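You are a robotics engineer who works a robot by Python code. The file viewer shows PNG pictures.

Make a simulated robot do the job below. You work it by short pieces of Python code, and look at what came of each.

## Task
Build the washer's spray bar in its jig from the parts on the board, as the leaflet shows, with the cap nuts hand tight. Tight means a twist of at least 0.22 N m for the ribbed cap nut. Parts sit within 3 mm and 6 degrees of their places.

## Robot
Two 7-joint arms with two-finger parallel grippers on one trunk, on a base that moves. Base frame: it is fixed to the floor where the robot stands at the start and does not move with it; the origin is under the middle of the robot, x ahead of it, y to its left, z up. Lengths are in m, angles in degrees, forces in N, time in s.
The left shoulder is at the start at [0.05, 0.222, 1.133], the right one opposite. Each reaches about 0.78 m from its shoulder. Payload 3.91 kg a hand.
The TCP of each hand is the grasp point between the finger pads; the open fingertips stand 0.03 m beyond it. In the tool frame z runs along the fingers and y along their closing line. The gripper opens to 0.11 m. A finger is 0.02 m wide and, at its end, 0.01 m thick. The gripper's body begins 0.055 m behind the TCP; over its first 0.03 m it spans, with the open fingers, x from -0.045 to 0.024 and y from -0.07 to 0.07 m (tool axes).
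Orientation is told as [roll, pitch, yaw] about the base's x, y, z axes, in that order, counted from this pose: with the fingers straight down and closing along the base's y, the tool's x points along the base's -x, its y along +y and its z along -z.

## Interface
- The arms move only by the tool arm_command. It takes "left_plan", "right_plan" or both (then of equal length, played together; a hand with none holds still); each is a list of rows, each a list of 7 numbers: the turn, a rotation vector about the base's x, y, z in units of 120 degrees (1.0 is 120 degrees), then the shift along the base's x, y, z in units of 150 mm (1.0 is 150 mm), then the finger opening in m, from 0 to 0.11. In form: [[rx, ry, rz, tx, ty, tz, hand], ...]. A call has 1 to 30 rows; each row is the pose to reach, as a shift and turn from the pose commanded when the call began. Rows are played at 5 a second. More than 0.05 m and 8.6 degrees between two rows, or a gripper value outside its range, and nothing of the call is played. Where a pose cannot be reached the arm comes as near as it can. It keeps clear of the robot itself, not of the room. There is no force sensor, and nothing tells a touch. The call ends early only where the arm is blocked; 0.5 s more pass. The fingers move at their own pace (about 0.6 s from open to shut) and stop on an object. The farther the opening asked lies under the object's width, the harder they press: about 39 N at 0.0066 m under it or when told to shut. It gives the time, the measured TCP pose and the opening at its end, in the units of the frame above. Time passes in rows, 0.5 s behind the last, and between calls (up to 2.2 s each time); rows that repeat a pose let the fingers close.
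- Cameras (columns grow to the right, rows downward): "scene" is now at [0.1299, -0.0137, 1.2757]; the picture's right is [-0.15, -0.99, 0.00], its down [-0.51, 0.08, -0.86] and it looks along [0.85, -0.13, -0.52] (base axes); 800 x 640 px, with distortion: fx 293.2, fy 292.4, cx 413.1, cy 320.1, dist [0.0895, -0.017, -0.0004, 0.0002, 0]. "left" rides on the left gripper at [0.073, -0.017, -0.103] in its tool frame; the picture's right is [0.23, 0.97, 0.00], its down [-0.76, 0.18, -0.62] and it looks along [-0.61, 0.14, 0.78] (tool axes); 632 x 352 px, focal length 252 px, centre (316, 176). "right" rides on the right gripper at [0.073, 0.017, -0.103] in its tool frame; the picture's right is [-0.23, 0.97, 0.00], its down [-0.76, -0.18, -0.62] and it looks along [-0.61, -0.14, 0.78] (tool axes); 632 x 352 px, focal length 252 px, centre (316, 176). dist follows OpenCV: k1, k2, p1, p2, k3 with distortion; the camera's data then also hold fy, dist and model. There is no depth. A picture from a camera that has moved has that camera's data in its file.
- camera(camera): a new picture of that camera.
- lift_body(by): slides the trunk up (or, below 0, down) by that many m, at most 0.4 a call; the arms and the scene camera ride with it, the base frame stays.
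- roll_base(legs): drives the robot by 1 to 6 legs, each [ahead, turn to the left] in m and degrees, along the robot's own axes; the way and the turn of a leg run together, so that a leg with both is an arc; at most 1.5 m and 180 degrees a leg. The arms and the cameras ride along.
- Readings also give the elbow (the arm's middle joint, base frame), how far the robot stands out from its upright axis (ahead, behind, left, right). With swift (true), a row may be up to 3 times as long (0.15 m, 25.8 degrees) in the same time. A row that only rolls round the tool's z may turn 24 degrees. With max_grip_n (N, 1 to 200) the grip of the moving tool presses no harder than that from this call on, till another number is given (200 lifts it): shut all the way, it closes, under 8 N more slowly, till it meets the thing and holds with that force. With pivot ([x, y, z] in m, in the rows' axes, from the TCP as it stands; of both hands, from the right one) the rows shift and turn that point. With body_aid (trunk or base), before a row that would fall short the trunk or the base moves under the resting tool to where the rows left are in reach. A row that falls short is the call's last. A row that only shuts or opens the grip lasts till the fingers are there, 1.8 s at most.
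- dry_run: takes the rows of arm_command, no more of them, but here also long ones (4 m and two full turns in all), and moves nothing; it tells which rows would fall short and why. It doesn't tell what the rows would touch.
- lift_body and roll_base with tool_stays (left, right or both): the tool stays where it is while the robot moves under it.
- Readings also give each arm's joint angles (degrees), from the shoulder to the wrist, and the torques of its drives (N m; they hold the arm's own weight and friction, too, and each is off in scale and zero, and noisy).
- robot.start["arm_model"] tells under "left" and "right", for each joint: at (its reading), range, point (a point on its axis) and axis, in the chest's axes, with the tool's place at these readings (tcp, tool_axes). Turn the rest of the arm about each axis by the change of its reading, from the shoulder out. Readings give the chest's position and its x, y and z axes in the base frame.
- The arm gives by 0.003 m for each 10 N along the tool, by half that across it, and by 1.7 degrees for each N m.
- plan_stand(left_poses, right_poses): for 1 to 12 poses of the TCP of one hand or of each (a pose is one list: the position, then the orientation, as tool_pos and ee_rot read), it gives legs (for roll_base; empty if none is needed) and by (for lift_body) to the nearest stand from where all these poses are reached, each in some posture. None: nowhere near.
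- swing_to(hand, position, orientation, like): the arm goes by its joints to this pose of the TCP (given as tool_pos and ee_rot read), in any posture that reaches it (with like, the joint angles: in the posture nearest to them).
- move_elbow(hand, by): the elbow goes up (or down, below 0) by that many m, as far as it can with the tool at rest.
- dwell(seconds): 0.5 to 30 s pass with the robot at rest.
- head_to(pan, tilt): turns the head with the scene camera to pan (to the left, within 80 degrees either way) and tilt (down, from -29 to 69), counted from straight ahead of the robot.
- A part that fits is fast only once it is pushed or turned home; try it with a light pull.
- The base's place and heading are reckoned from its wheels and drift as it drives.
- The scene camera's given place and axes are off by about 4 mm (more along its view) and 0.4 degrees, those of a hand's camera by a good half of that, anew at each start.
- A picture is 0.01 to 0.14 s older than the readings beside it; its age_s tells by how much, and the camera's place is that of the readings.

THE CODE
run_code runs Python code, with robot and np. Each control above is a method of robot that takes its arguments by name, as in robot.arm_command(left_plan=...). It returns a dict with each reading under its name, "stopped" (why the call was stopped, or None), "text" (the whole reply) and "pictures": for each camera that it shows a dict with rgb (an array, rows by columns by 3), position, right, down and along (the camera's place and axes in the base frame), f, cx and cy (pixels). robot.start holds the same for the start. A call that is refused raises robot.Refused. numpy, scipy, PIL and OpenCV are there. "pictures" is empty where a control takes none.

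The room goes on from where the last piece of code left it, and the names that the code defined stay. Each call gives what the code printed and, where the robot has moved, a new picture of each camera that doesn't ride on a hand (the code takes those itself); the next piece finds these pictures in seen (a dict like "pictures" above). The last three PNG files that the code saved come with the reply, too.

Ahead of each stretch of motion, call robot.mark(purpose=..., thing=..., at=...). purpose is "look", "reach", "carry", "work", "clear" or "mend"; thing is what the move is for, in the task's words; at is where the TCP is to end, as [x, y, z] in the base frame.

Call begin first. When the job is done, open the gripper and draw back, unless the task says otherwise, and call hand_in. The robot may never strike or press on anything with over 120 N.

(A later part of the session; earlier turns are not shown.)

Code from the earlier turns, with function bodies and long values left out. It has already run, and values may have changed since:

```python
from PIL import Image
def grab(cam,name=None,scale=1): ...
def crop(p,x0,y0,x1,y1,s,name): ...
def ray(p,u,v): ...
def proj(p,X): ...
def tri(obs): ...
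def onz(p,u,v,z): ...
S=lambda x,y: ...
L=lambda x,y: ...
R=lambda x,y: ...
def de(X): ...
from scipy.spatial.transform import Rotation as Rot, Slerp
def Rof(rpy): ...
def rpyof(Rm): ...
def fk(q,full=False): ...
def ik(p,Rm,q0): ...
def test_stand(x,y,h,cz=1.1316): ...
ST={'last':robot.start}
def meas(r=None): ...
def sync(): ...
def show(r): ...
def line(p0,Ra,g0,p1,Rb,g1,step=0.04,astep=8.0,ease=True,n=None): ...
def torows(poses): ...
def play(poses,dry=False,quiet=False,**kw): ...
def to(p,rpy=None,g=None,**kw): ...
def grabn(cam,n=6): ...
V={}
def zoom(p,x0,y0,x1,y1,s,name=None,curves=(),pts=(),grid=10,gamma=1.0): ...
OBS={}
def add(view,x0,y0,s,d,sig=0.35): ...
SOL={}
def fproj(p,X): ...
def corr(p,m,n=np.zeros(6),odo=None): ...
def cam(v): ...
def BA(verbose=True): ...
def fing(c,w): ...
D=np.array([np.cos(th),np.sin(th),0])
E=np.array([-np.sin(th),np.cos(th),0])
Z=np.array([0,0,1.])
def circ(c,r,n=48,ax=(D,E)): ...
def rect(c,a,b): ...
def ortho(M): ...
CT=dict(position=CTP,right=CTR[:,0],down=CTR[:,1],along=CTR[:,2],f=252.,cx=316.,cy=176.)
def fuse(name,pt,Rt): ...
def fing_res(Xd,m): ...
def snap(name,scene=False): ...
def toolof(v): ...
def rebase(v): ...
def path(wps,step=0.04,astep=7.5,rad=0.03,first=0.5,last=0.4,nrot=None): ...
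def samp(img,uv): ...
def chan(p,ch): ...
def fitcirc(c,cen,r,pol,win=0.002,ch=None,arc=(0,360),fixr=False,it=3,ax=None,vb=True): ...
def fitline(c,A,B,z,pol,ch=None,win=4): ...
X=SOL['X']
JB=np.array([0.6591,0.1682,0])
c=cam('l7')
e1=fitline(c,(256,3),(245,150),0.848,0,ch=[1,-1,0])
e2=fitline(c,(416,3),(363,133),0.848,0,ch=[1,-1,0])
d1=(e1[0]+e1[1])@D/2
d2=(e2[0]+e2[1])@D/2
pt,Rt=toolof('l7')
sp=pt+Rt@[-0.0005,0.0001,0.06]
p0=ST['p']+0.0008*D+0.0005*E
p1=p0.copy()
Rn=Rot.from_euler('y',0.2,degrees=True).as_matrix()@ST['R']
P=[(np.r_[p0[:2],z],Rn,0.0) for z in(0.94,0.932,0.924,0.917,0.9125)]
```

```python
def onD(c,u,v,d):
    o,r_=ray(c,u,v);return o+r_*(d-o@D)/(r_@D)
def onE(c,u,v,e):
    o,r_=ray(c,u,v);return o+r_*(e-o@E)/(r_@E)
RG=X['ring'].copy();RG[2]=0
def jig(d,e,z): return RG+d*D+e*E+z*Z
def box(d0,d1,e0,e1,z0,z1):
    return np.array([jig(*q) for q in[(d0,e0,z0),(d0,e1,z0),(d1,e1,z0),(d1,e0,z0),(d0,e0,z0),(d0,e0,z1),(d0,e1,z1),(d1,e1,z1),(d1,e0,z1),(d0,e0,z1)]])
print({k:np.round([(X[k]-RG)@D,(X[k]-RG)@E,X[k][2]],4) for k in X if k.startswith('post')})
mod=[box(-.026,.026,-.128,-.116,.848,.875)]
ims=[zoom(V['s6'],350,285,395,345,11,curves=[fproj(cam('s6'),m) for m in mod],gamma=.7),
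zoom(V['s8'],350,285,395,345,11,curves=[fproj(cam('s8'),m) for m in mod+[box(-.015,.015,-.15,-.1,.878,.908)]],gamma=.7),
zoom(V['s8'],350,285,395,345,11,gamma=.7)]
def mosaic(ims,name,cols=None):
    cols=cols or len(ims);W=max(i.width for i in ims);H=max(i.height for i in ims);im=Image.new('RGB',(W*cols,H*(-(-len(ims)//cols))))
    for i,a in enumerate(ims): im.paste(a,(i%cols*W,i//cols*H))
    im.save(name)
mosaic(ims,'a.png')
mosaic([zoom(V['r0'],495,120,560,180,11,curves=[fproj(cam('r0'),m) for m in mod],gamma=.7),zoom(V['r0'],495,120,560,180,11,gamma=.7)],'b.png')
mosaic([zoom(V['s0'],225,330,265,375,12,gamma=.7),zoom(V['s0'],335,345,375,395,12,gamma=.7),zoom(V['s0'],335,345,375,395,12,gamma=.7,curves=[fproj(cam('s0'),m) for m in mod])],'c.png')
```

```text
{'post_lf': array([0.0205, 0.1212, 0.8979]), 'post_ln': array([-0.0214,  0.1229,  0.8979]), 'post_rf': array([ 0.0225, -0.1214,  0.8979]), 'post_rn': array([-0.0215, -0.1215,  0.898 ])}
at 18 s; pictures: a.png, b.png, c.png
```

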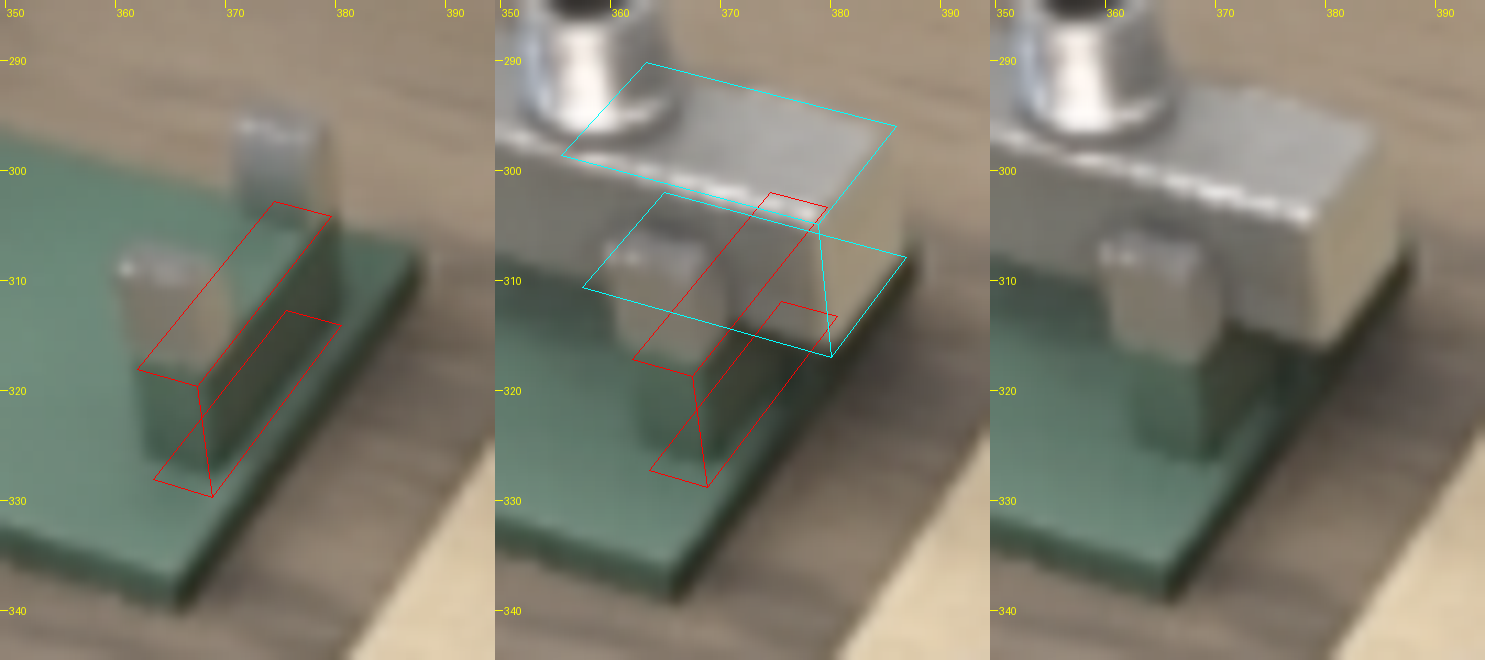

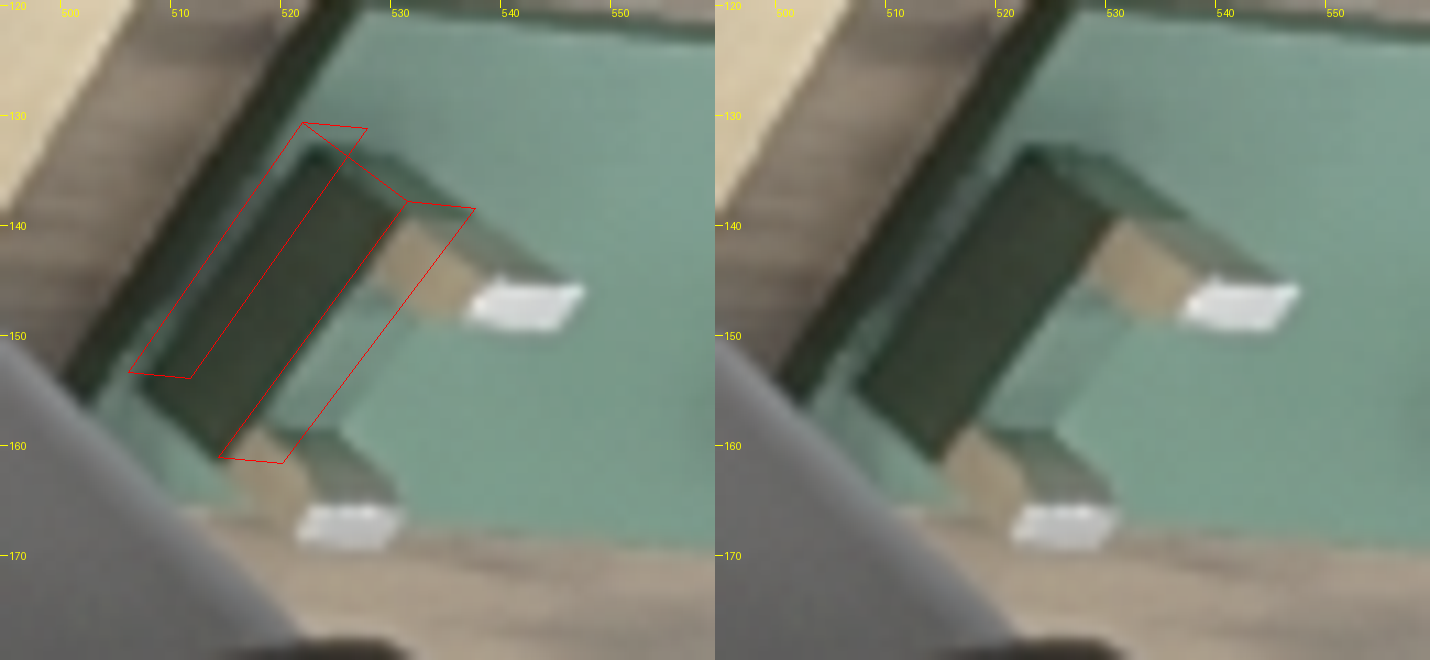

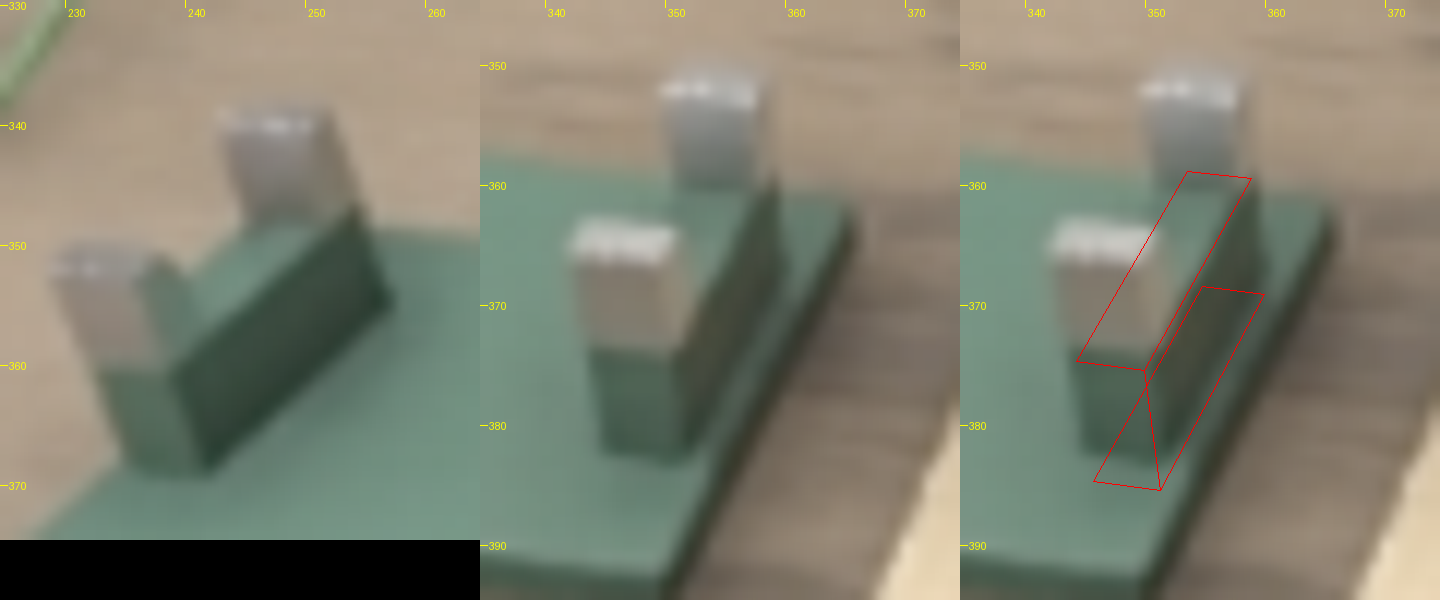

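```python
add('s6',350,285,11,dict(sad=(200,363),sadb=(212,471)));add('s8',350,285,11,dict(sad=(203,362),sadb=(213,463)));add('r0',495,120,11,dict(sad=(402,215),sadb=(315,146)));add('s0',335,345,12,dict(sad=(195,353),sadb=(202,463)))
add('s8',240,230,6,dict(post_rn=(748,466),h3=(1028,568),h2=(1175,609),h1=(1331,653),blue2=(918,707),blue1=(1084,759),yel=(1259,812)),0.4)
BA(verbose=['sad','sadb','ring']);X=SOL['X']
c=cam('s8');dn=RG@D-0.015
print('bar bottom',onD(c,350+335.5/11-.5,285+349.5/11-.5,dn),onD(c,350+250.5/11-.5,285+326.5/11-.5,dn))
print([(X['sad']-RG)@D,(X['sad']-RG)@E])
```

```text
cost 71.54553263305327 n 193
s [-1.0428  1.0942 -0.0754] [ 0.3304  0.1168 -0.1766] sd [1.644  1.7414 1.3853]
l [ 1.5137 -1.3306 -0.2101] [ 0.1892  0.2148 -0.0319] sd [0.3587 0.5251 1.4687]
r [1.3153 0.306  1.051 ] [-0.1291  0.0733  0.137 ] sd [1.2997 1.4689 1.7589]
odo [-1.0551 -0.3435] 1.143736288068117
ring [0.6593 0.1688 0.8719] [0.7 1.  1.8] {'s0': [0.1, 0.7], 'l0': [0.1, 0.2], 'r0': [-0.4, 0.6], 'l6': [0.0, -0.0], 's6': [-0.3, -0.1]}
sad [0.5963 0.054  0.8772] [1.3 1.1 1.8] {'s6': [0.4, 0.7], 's8': [0.1, -0.1], 'r0': [0.2, 0.3], 's0': [-0.3, -0.0]}
sadb [0.5964 0.0549 0.8527] [1.3 1.1 1.9] {'s6': [0.1, -0.0], 's8': [-0.0, -0.1], 'r0': [-0.1, -0.1], 's0': [-0.1, -0.0]}
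bar bottom [0.5982 0.0309 0.8798] [0.6035 0.0469 0.8796]
[np.float64(-0.024058595307531433), np.float64(-0.1286440738382177)]
at 18 s; pictures: none, as the robot has not moved
```

```python
robot.mark(purpose="work",thing="spray bar",at=[0.659,0.168,0.917])
r=play([(ST['p']+[0,0,-0.004],ST['R'],0.0)])
snap('9')
a=V['l8']['rgb'].astype(float).mean(2);b=V['l9']['rgb'].astype(float).mean(2)
for v in('l7','l8','l9'):
    c=cam(v);e1=fitline(c,(256,3),(245,150),0.8527,0,ch=[1,-1,0]) if v=='l7' else fitline(c,(249,3),(240,150),0.8527,0,ch=[1,-1,0]);e2=fitline(c,(416,3),(363,133),0.8527,0,ch=[1,-1,0]) if v=='l7' else fitline(c,(434,3),(369,152),0.8527,0,ch=[1,-1,0])
    print(v,(e1[0]+e1[1])@D/2,(e2[0]+e2[1])@D/2,(e1[0]+e1[1]-e2[0]-e2[1])@D/2,e1[2],e2[2],c['position'][2])
```

```text
t 18.1 stop None pos [0.6588, 0.168, 0.9175] rot [-0.1, 0.0, 72.1] w 0.0298 q [100.2, 121.2, -99.5, 102.0, -95.2, 90.3, -72.7] tq [-1.64, -2.17, 3.03, 0.8, 0.1, -0.71, 0.16] chest [0.0667, -0.0352, 1.1342]
fused [0.6586 0.1679 0.9176] [-0.1218  0.005  72.0312] cmd [0.66   0.1684 0.9085] [ 0.1901  0.0621 71.9001]
l7 0.6228834190389393 0.524067555465422 0.09881586357351715 71.90055342440044 71.90131624577306 1.0460134600056166
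l8 0.6230360084151407 0.5241072336500595 0.09892877476508119 71.85460537120714 71.91589748241547 1.0197555037999342
l9 0.622993777178924 0.5241423803262295 0.09885139685269448 71.95880977042614 71.93892705090157 1.0197047819056673
at 18 s; pictures: scene
```

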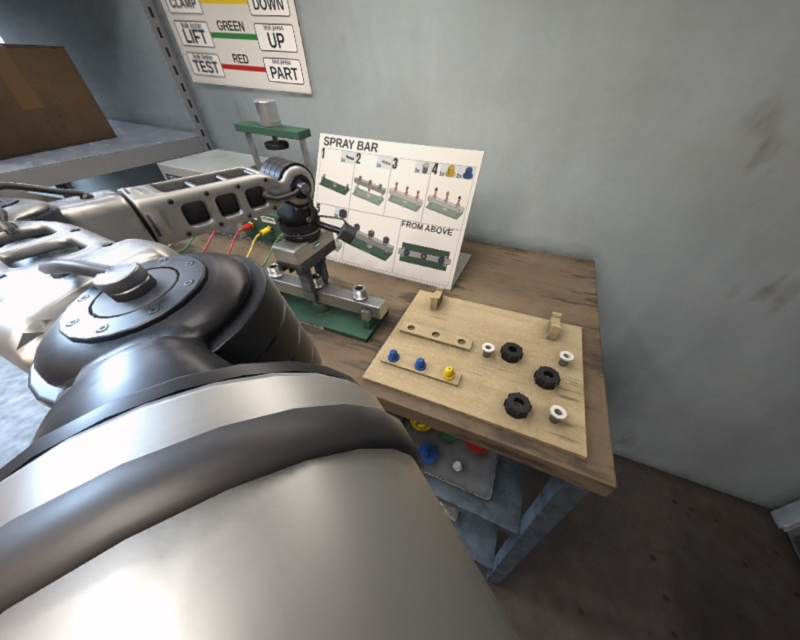

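```python
pt,Rt=toolof('l9');PM=pt+Rt@[-0.0005,0.0001,-0.0144];print('PM',PM)
c=cam('l5')
s,_=fitcirc(c,X['str3'],0.011,-1);fitcirc(c,X['str3'],0.005,1,win=.0015)
n,_=fitcirc(c,X['nut3'],0.008,1);fitcirc(c,X['nut3'],0.0185,1,arc=(100,250))
for v in('l3','l4'): fitcirc(cam(v),X['str3old'],0.011,-1)
y=X['yel']
def at(p,z): return np.array([p[0],p[1],z])
mod=[circ(s,.011),circ(s-0.002*Z,.011),circ(at(s,.8468),.007),circ(n,.0185),circ(at(n,.8468),.0185),circ(n,.008),circ(y,.005),circ(at(y,.8555),.011),circ(at(y,.858),.011),circ(at(y,.858),.007),circ(X['h1'],.007)]
mosaic([zoom(V['l5'],440,20,550,230,6,curves=[fproj(c,m) for m in mod],gamma=.8),zoom(V['l5'],440,20,550,230,6,gamma=.8)],'a.png')
s1=X['str1'];n1=X['nut1']
mod=[circ(s1,.011),circ(s1-0.002*Z,.011),circ(at(s1,.8468),.007),circ(n1,.0185),circ(at(n1,.8468),.0185),circ(y,.005),circ(at(y,.8555),.011),circ(at(y,.858),.011)]
mosaic([zoom(V['s5'],430,355,580,430,10,curves=[fproj(cam('s5'),m) for m in mod],gamma=.8),zoom(V['s5'],430,355,580,430,10,gamma=.8)],'b.png',1)
```

```text
PM [0.6586 0.1684 0.932 ]
circ [ 0.5486 -0.1716  0.8702] r 10.93 n 72 mad 0.06 uv [478.8053 144.7894]
circ [ 0.5491 -0.1722  0.8702] r 4.97 n 72 mad 0.06 uv [478.2341 144.1562]
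circ [ 0.551  -0.2156  0.8664] r 7.54 n 72 mad 0.05 uv [495.7185  75.9085]
circ [ 0.551  -0.2156  0.8664] r 16.98 n 67 mad 0.04 uv [495.5621  75.9763]
circ [ 0.6109 -0.1923  0.8702] r 10.93 n 72 mad 0.09 uv [331.8524  62.2056]
circ [ 0.6108 -0.1922  0.8702] r 10.94 n 72 mad 0.07 uv [376.5283  94.4206]
at 18 s; pictures: a.png, b.png
```

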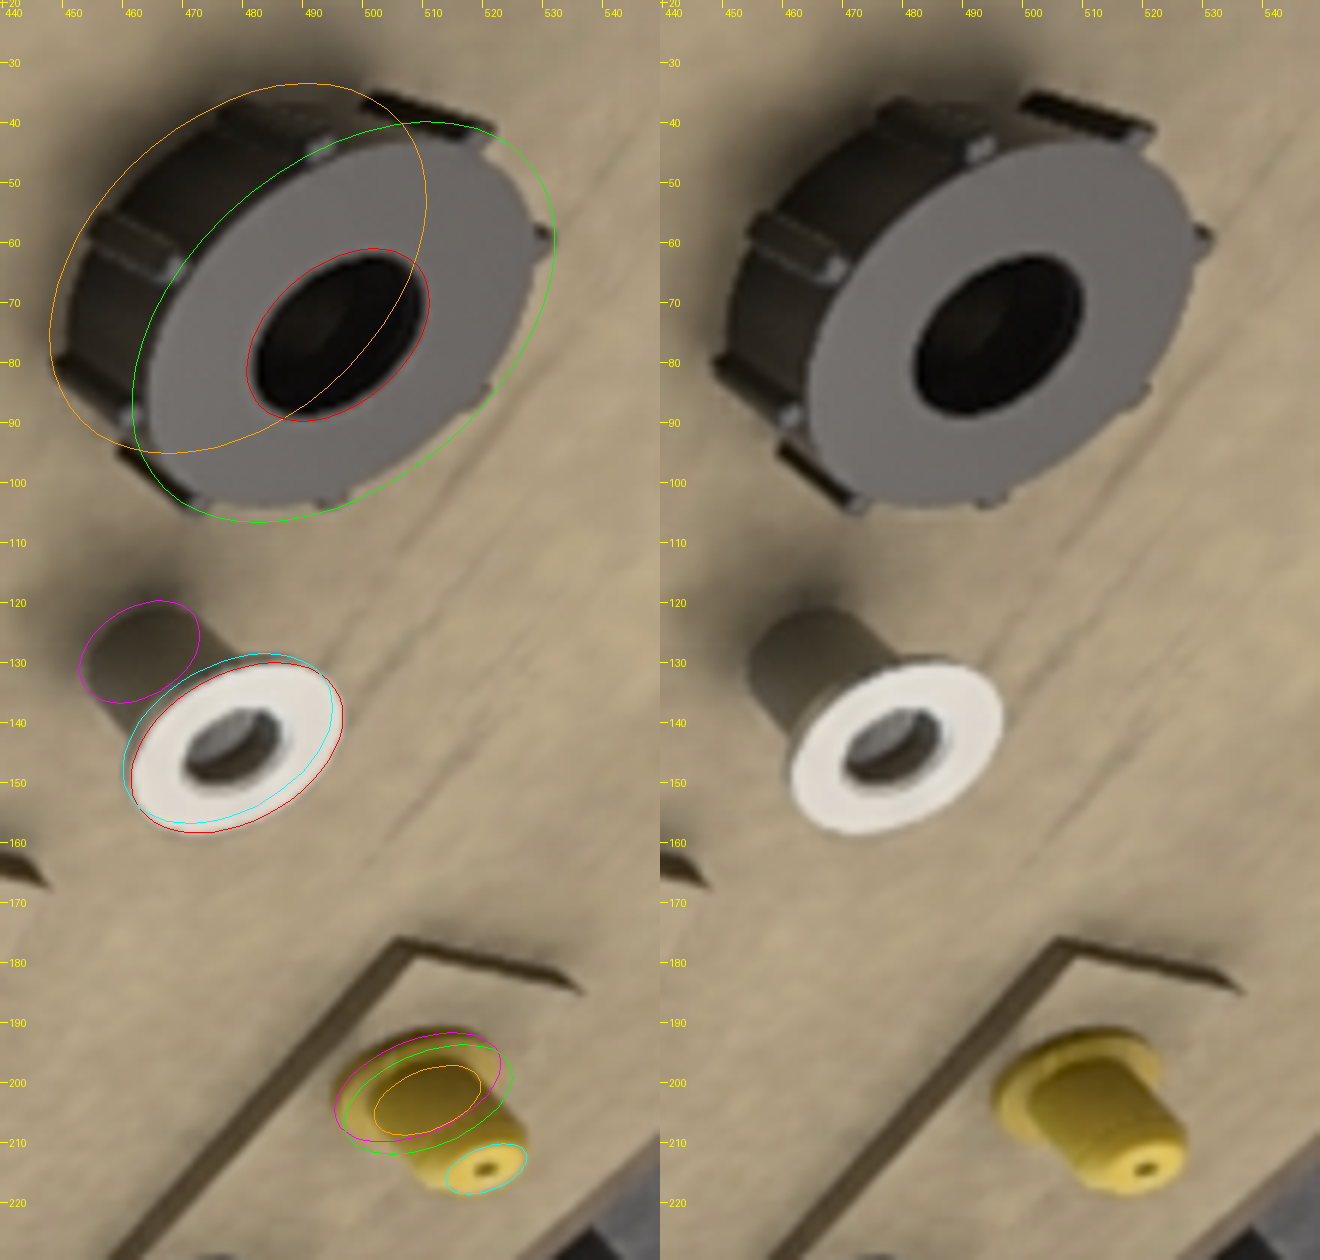

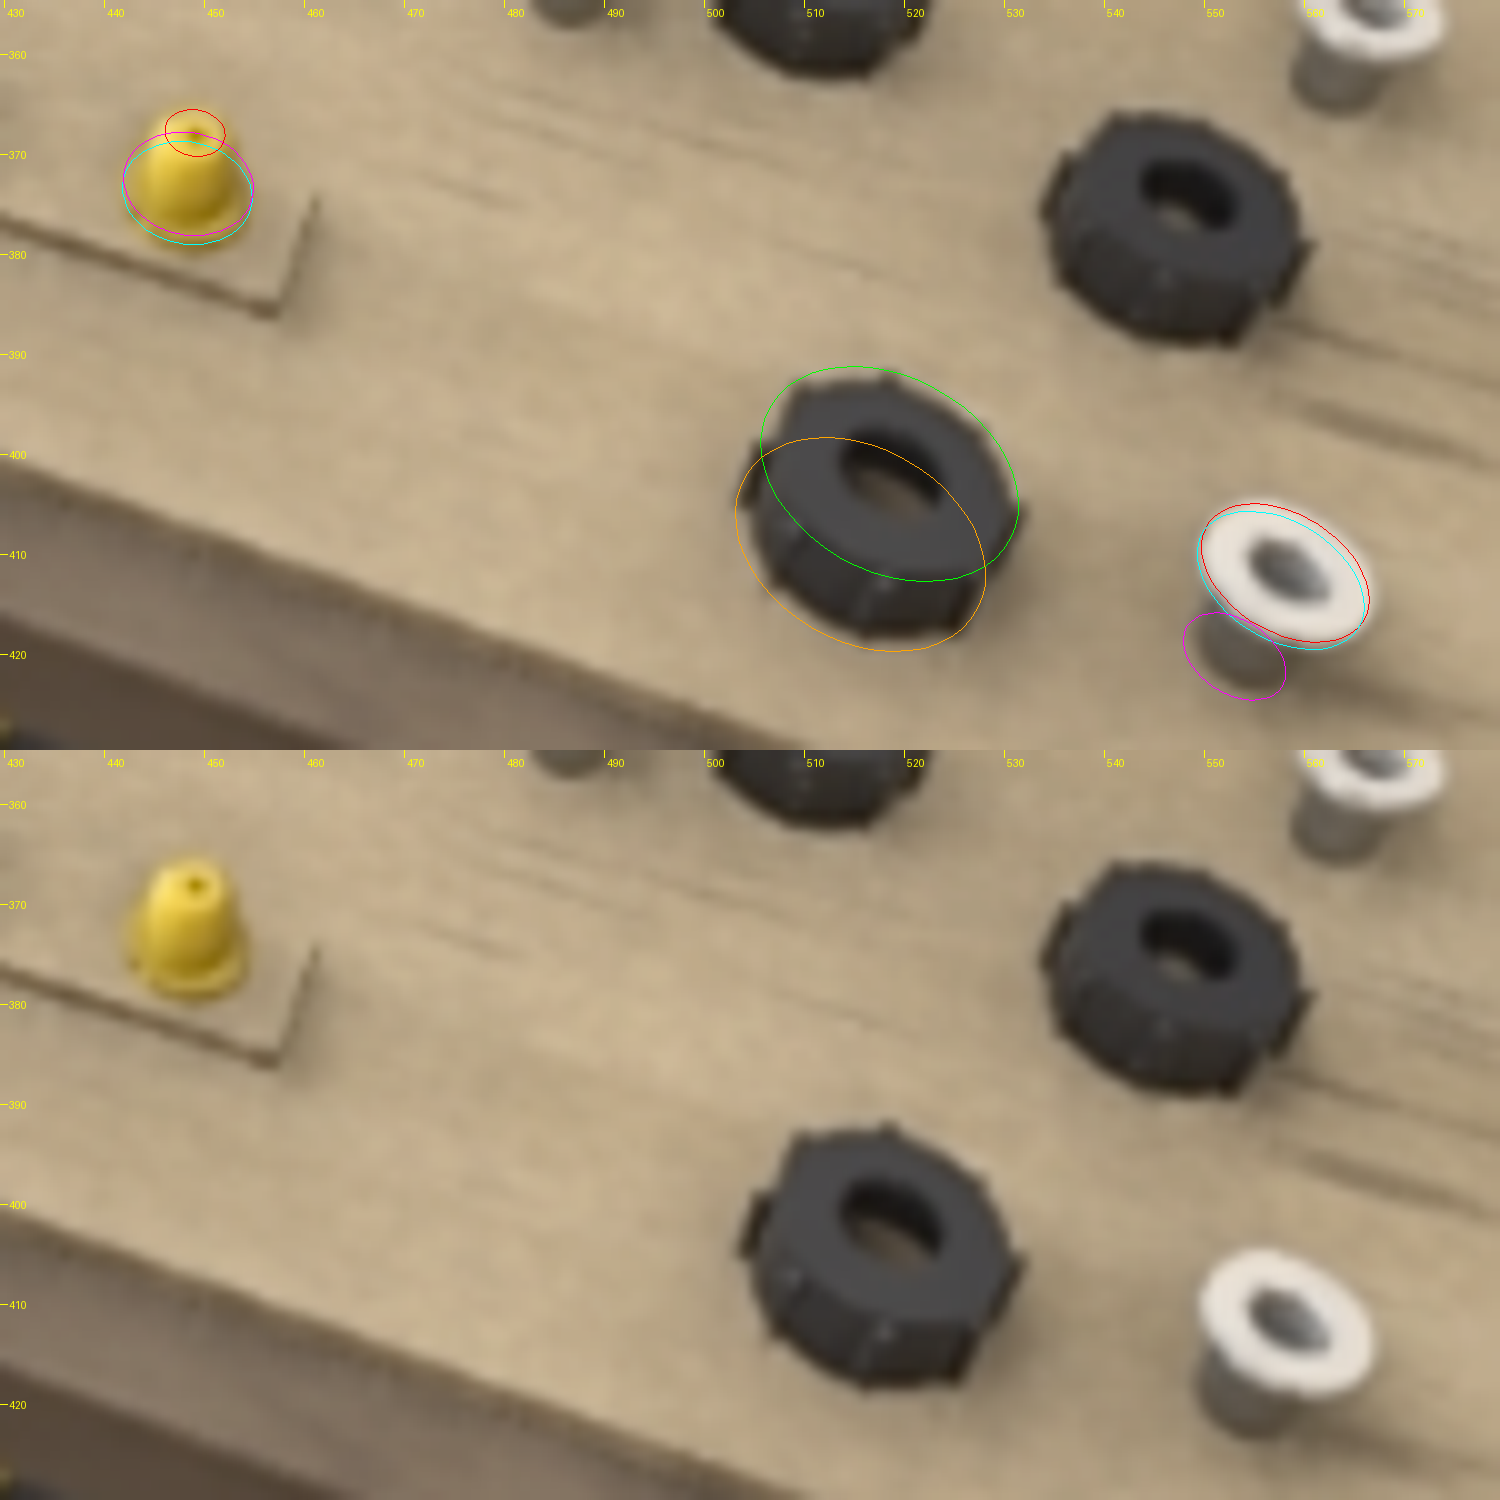

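```python
YAW=71.9
PORT={1:PM-0.1*E,2:PM.copy(),3:PM+0.1*E}
robot.mark(purpose="clear",thing="spray bar",at=[0.659,0.168,0.98])
p=ST['p'].copy();p[2]=0.917;p[:2]-=[0.0007,0.0002]
r=play([(p,ST['R'],0.0),(p,ST['R'],0.044)],quiet=True)
robot.mark(purpose="reach",thing="strainer",at=[0.549,-0.172,0.895])
t=at(X['str3'],0.922)
P=path([(at(p,0.988),None,None),(at(t,0.975),[0,0,YAW],0.037),(t,None,None)],step=0.045,rad=0.035)
print(len(P));r=play(P)
snap('10',True)
zoom(V['l10'],140,0,540,240,4,'a.png',gamma=0.8,grid=20,pts=[fproj(cam('l10'),X[k])[0] for k in X])
zoom(V['s10'],240,230,480,370,6,'b.png',pts=[fproj(cam('s10'),PORT[k])[0] for k in PORT])
```

```text
12
t 22.0 stop None pos [0.5475, -0.1726, 0.9237] rot [-0.2, -0.3, 71.9] w 0.0376 q [84.2, 69.3, -87.5, 113.9, -93.3, 88.5, -9.4] tq [5.14, 1.24, 7.01, -0.27, -0.07, -0.12, 0.13] chest [0.0688, -0.0365, 1.1346]
fused [ 0.5474 -0.1728  0.9236] [-0.2137 -0.3926 71.8726] cmd [ 0.549  -0.1722  0.922 ] [ 0.   0.  71.9]
at 22 s; pictures: scene, a.png, b.png
```

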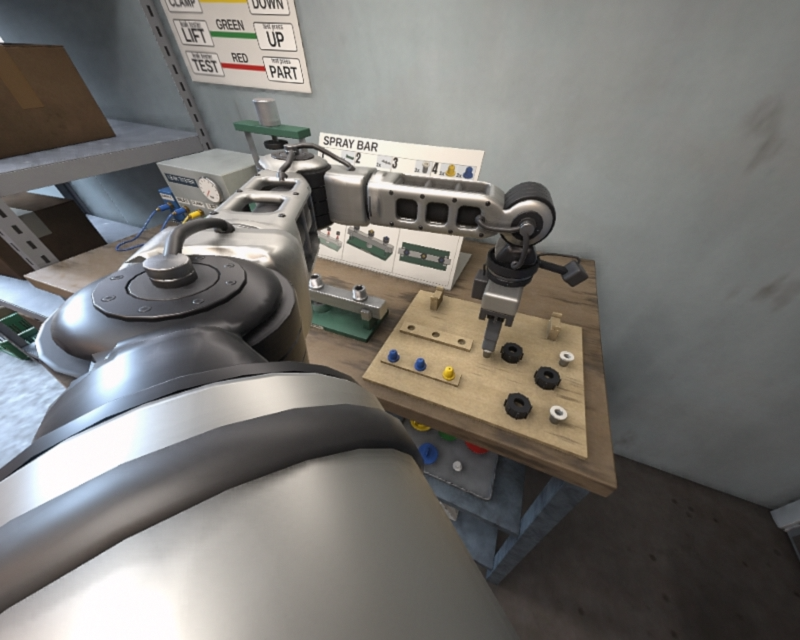

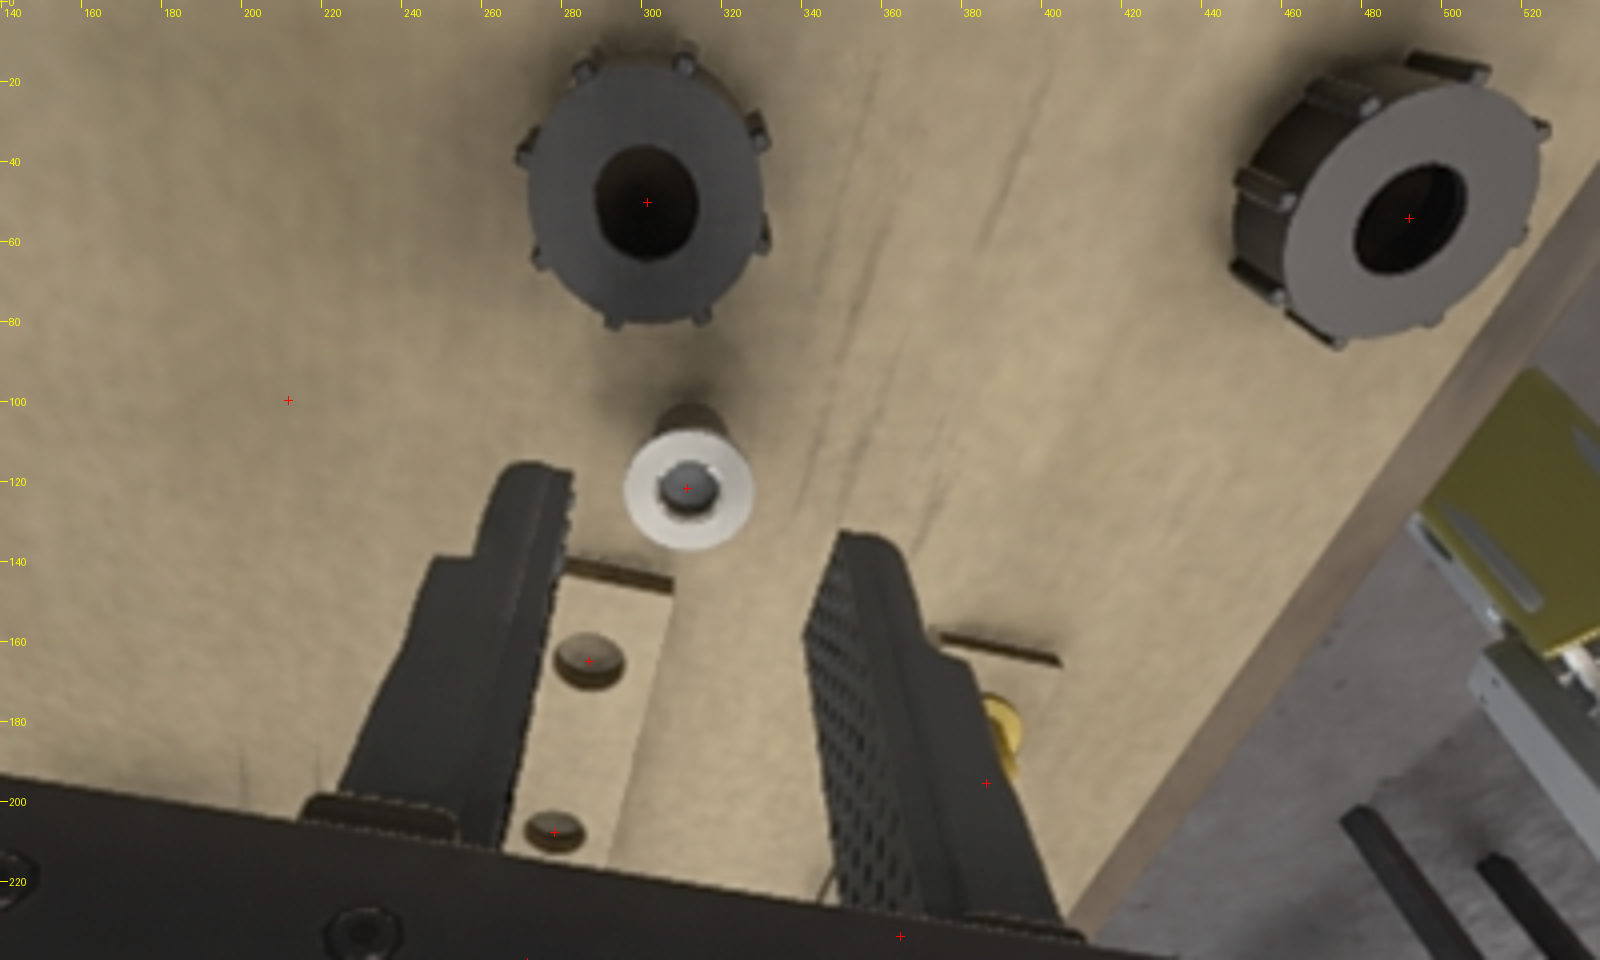

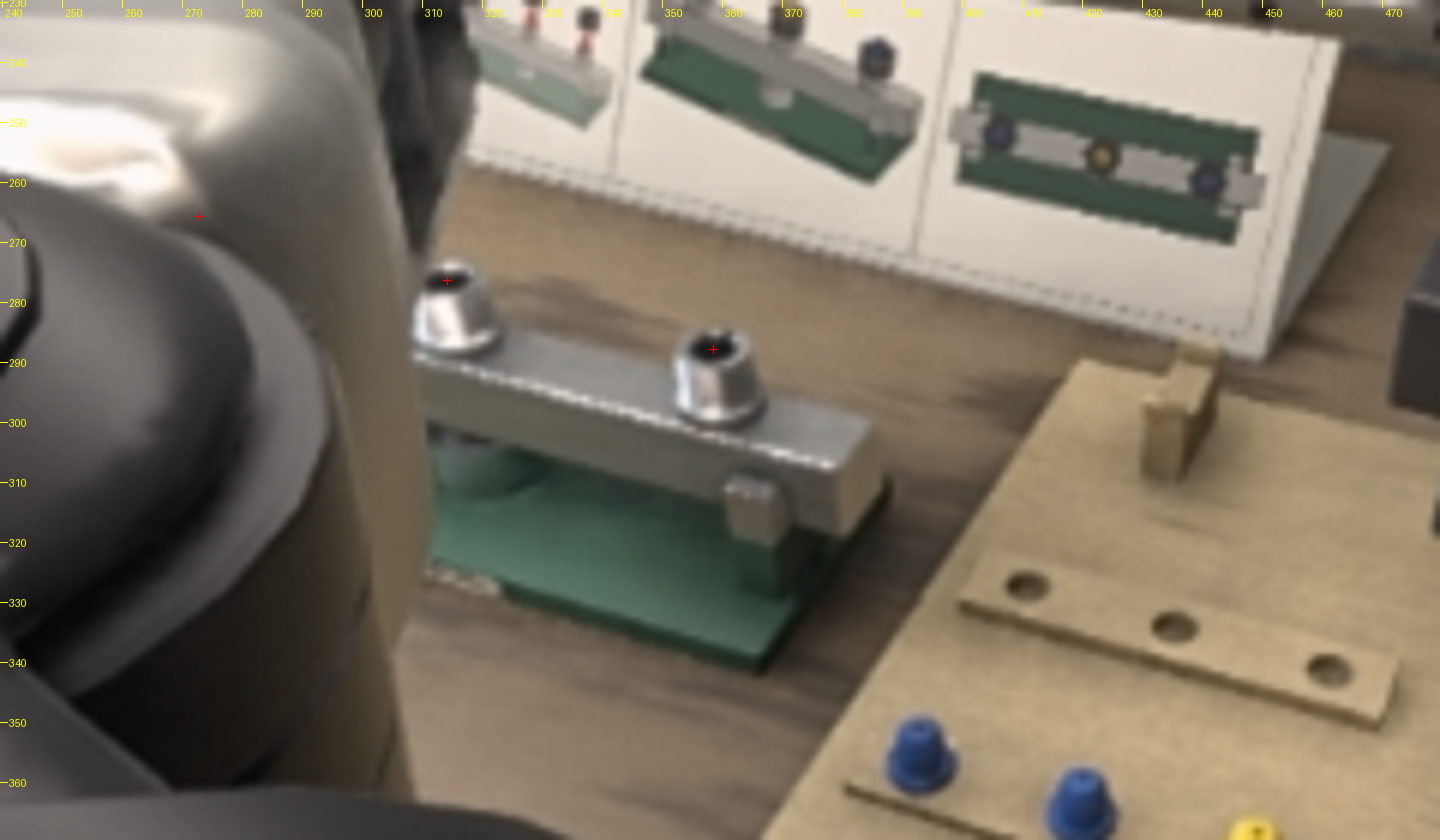

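```python
def obs_circ(v,name,r,pol,sig=0.25,**kw):
    c=cam(v);cen,rr=fitcirc(c,SOL['X'][name],r,pol,**kw);OBS[(v,name)]=(*fproj(c,cen)[0],sig);return cen
obs_circ('l10','str3',0.011,-1);obs_circ('l10','nut3',0.0075,1);obs_circ('l10','nut1',0.0075,1);obs_circ('l5','str3',0.011,-1);obs_circ('l5','nut3',0.0075,1)
add('l10',140,0,4,dict(h1=(589,662),h2=(555,833)),0.4)
BA(verbose=['str3','nut1','nut3']);X=SOL['X']
def down(xy,z,zs=None,g=None,yaw=None,step=0.012):
    """vertical approach; the side correction is made in the first rows"""
    p0=ST['p'];n=max(2,int(np.ceil(abs(z-p0[2])/step))+1);Rb=Rof([0,0,YAW if yaw is None else yaw]);out=[]
    w=np.ones(n);w[0]=w[-1]=.5;s=np.cumsum(w)/w.sum()
    for i,k in enumerate(s):
        out.append((np.r_[xy[:2],p0[2]+(z-p0[2])*k],Rb,ST['g'] if g is None else g))
    return out
rebase('l10')
r=play(down(X['str3'],0.895))
snap('11')
c=cam('l11');s,_=fitcirc(c,X['str3'],0.011,-1);pt,Rt=toolof('l11');print('in tool',Rt.T@(s-pt))
zoom(V['l11'],230,70,400,210,8,'a.png',gamma=0.8)
```

```text
circ [ 0.549  -0.1715  0.8702] r 10.92 n 72 mad 0.05 uv [311.7628 122.7701]
circ [ 0.5511 -0.2154  0.8664] r 7.65 n 72 mad 0.05 uv [301.0556  50.8008]
circ [ 0.4406 -0.2041  0.8663] r 7.58 n 72 mad 0.05 uv [491.9192  54.86  ]
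circ [ 0.5486 -0.1716  0.8702] r 10.93 n 72 mad 0.06 uv [478.8053 144.7894]
circ [ 0.551  -0.2156  0.8664] r 7.54 n 72 mad 0.05 uv [495.7185  75.9085]
cost 72.82977077851062 n 203
s [-1.2468  1.008  -0.0467] [ 0.3429  0.1367 -0.1836] sd [1.6143 1.7034 1.3579]
l [ 1.6027 -1.4263 -0.2952] [ 0.1494  0.1834 -0.0422] sd [0.3351 0.5128 1.4528]
r [1.4324 0.3327 0.8997] [-0.1468  0.0571  0.1378] sd [1.2896 1.468  1.7396]
odo [-1.0143 -0.2344] 1.145865594467349
nut1 [ 0.4408 -0.2043  0.8666] [0.6 0.8 1.3] {'s0': [0.1, 0.4], 's3': [-0.1, 0.2], 'l3': [0.6, 0.5], 'l0': [-0.2, 1.1], 'r0': [-0.1, 0.1], 'l10': [-0.0, -0.0]}
nut3 [ 0.5511 -0.2156  0.8666] [0.4 0.8 1.3] {'s0': [-0.2, -0.1], 's3': [0.0, -0.0], 'l3': [0.0, -0.1], 'l0': [0.2, -0.1], 'r0': [0.3, 0.0], 'l4': [-0.2, -0.2], 'l5': [0.0, 0.0], 'l10': [0.0, 0.0]}
str3 [ 0.5489 -0.1719  0.8706] [0.4 0.8 1.4] {'l5': [-0.1, 0.0], 'l10': [0.1, -0.0]}
t 23.1 stop None pos [0.5492, -0.1721, 0.894] rot [0.3, -0.3, 72.0] w 0.0376 q [80.6, 69.2, -89.0, 112.8, -95.8, 84.4, -10.2] tq [5.14, 2.24, 6.89, 0.0, -0.12, -0.06, 0.09] chest [0.0688, -0.0365, 1.1346]
fused [ 0.5487 -0.1721  0.8938] [ 0.2589 -0.2252 71.9066] cmd [ 0.5489 -0.1719  0.895 ] [ 0.   0.  71.9]
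circ [ 0.5487 -0.1724  0.8706] r 10.86 n 56 mad 0.06 uv [313.126  143.9695]
in tool [ 0.0005 -0.0002  0.0232]
at 23 s; pictures: scene, a.png
```

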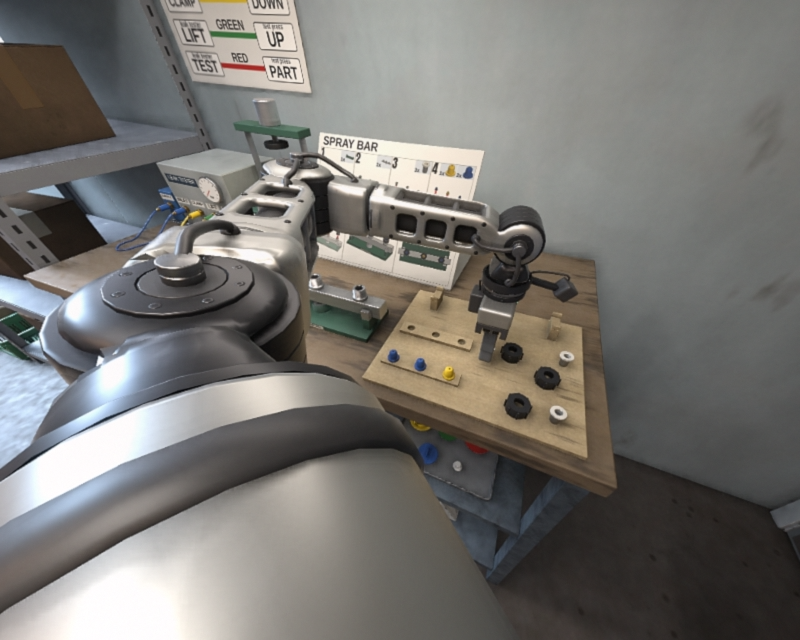

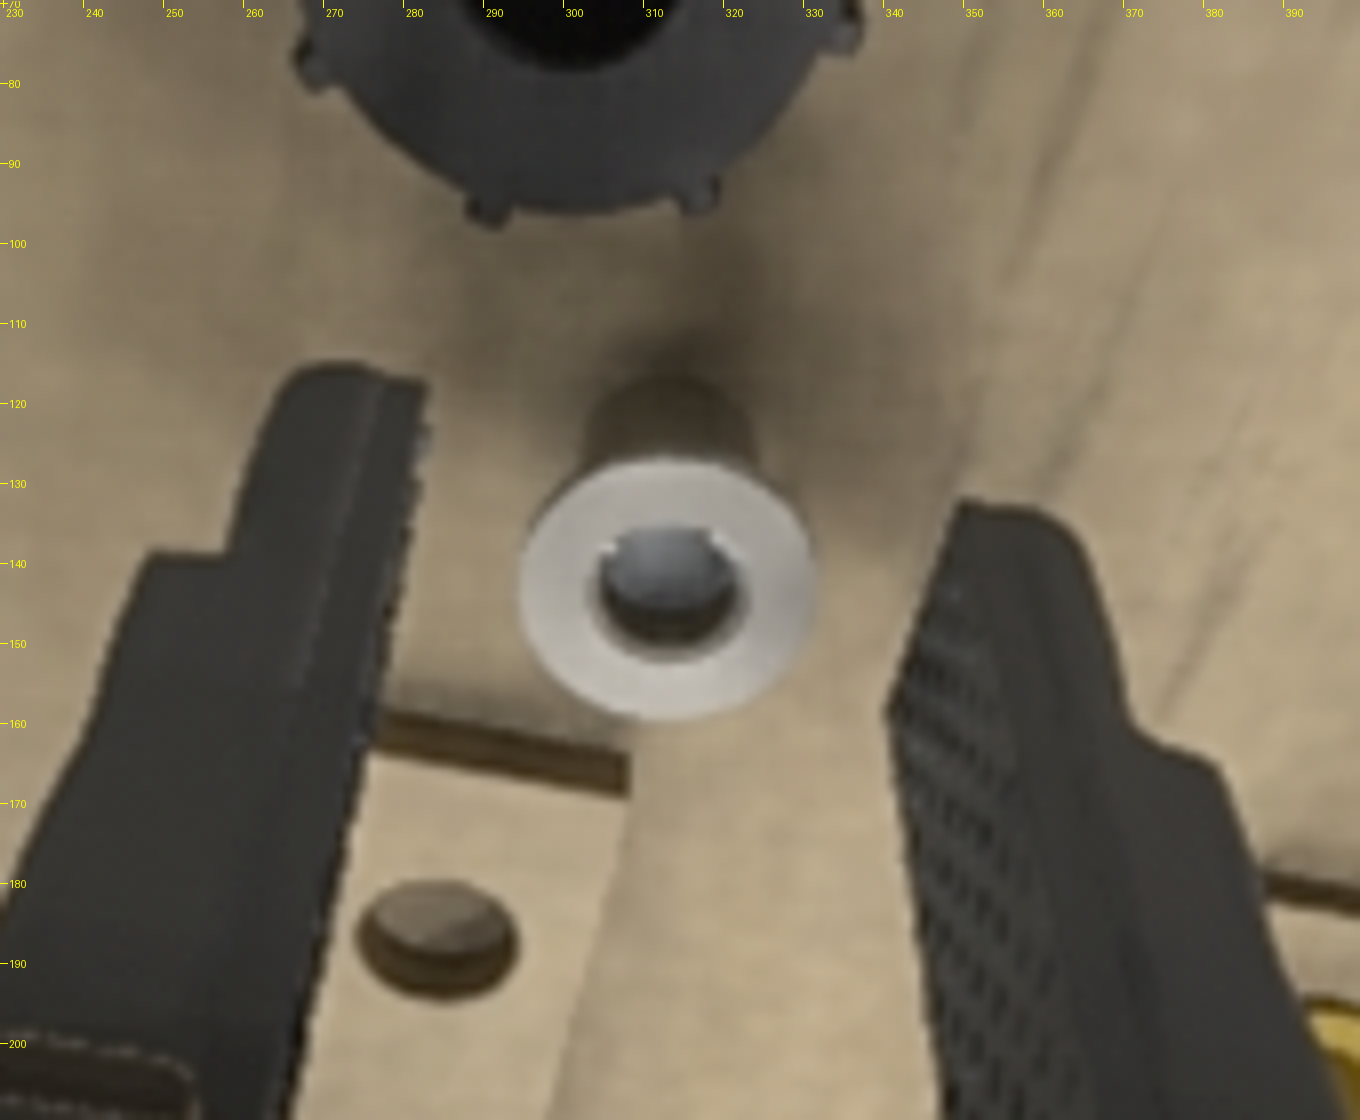

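```python
r=play([(ST['p'],ST['R'],0.0)],max_grip_n=15)
snap('12')
def CTv(v):
    ct=corr(CT,SOL['m']['l']);ct['rgb']=V[v]['rgb'];return ct
s,_=fitcirc(CTv('l12'),[0.0005,0,0.0232],0.011,-1)
zoom(V['l12'],230,70,400,210,8,'a.png',gamma=0.8)
```

```text
t 24.6 stop None pos [0.5485, -0.172, 0.8944] rot [0.0, 0.2, 71.9] w 0.0207 q [80.6, 69.4, -88.8, 113.0, -95.9, 84.1, -10.2] tq [5.58, 2.35, 6.96, 0.2, 0.01, 0.02, 0.05] chest [0.0688, -0.0365, 1.1346]
fused [ 0.5491 -0.172   0.894 ] [ 0.0531  0.2349 71.8384] cmd [ 0.5489 -0.1719  0.895 ] [ 0.   0.  71.9]
circ [-0.0001 -0.      0.0232] r 10.84 n 64 mad 0.09 uv [313.2452 144.8495]
at 25 s; pictures: scene, a.png
```

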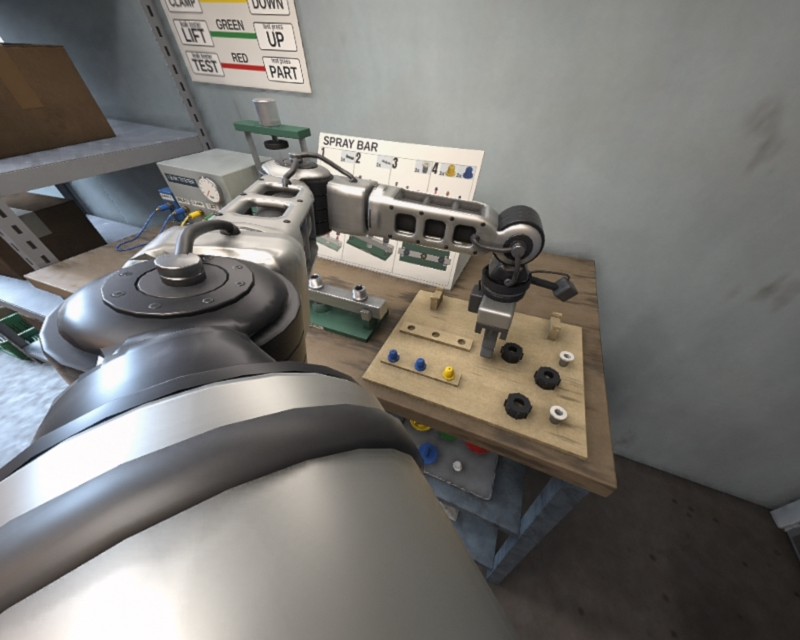

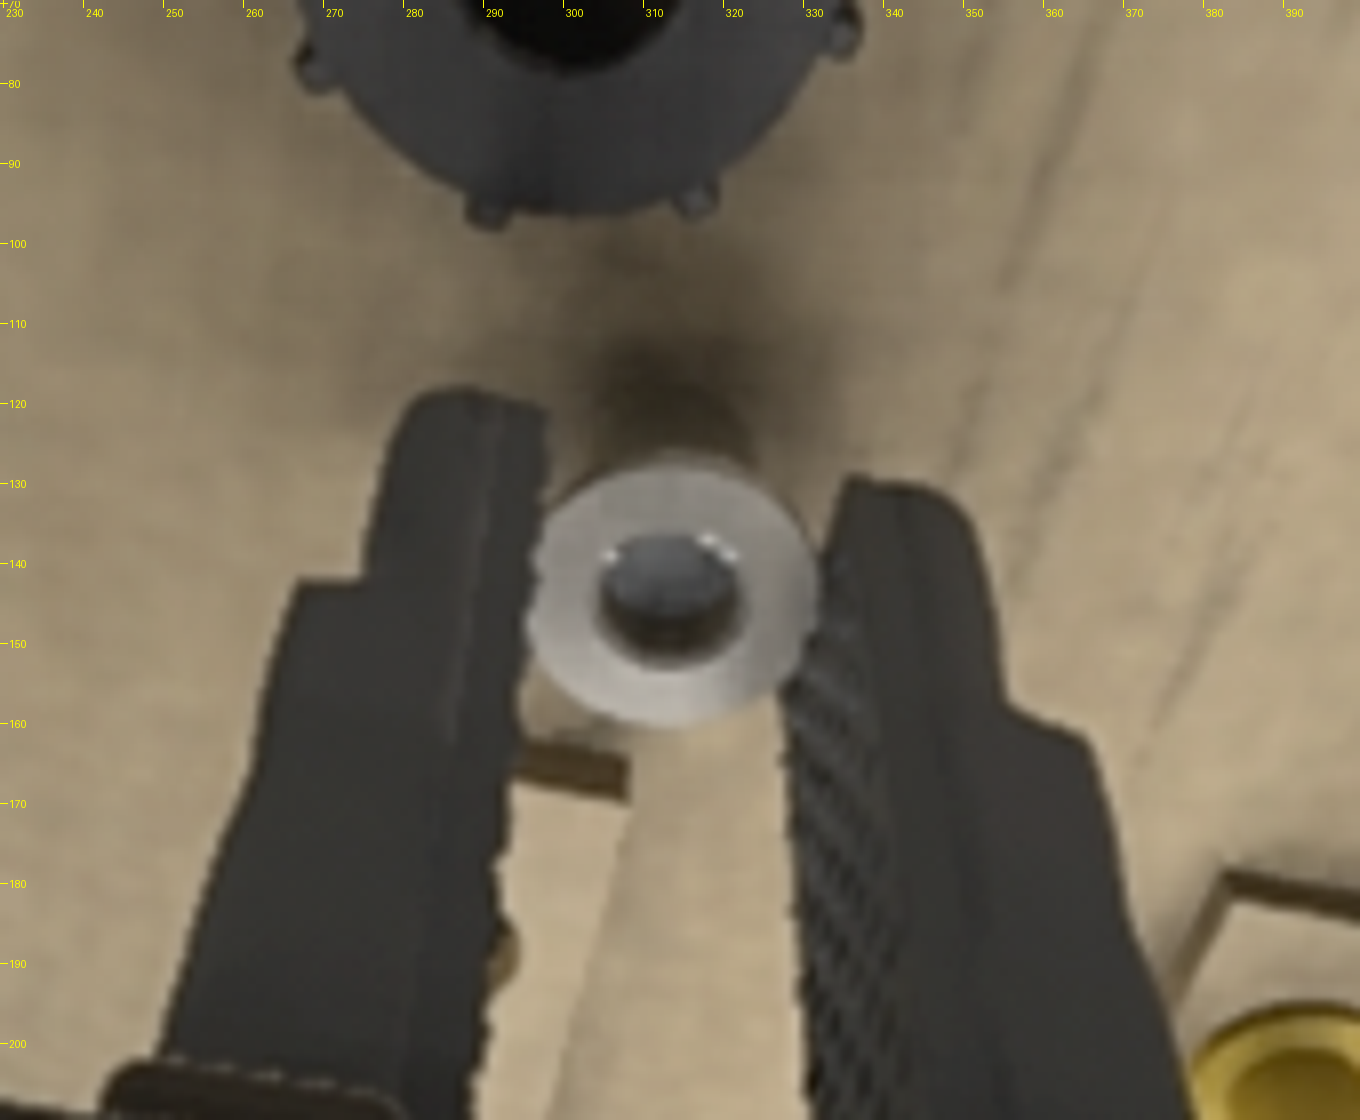

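```python
def carry(tgt,zc=1.008,zh=0.997,step=0.045,yaw=None,lift=0.05):
    p=ST['p'];d=at(tgt,0)-at(p,0);L=np.linalg.norm(d);u=d/L
    # climb while setting off, level before the bar's end
    e_end=(PORT[1]@E-0.075-p@E)/(u@E)
    w=[(p+[0,0,lift],None,None),(at(p+u*max(0.03,min(e_end,L-0.06)),zc),None,None),(at(tgt,zc),[0,0,YAW if yaw is None else yaw],None),(at(tgt,zh),None,None)]
    return path(w,step=step,rad=0.025,first=0.3,last=0.35)
robot.mark(purpose="carry",thing="strainer",at=at(PORT[3],0.963).round(4).tolist())
P=carry(PORT[3]);print(len(P));r=play(P)
snap('13',True)
s,_=fitcirc(CTv('l13'),[0.0,0,0.0232],0.011,-1)
zoom(V['l13'],230,50,400,190,8,'a.png',gamma=0.8,curves=[fproj(cam('l13'),circ(PORT[3],rr)) for rr in(.0085,.01175)])
```

```text
13
t 27.6 stop None pos [0.6904, 0.2655, 0.9959] rot [0.2, 0.2, 71.9] w 0.0207 q [87.5, 121.4, -80.2, 82.6, -89.5, 98.0, -92.8] tq [-2.49, 1.72, 7.36, 0.14, -0.04, -0.05, 0.12] chest [0.0696, -0.0355, 1.1378]
fused [0.6904 0.2646 0.9966] [ 0.1945  0.2213 71.8074] cmd [0.6898 0.2634 0.997 ] [ 0.   0.  71.9]
circ [0.     0.0001 0.0232] r 10.68 n 50 mad 0.10 uv [313.4199 144.7191]
at 28 s; pictures: scene, a.png
```

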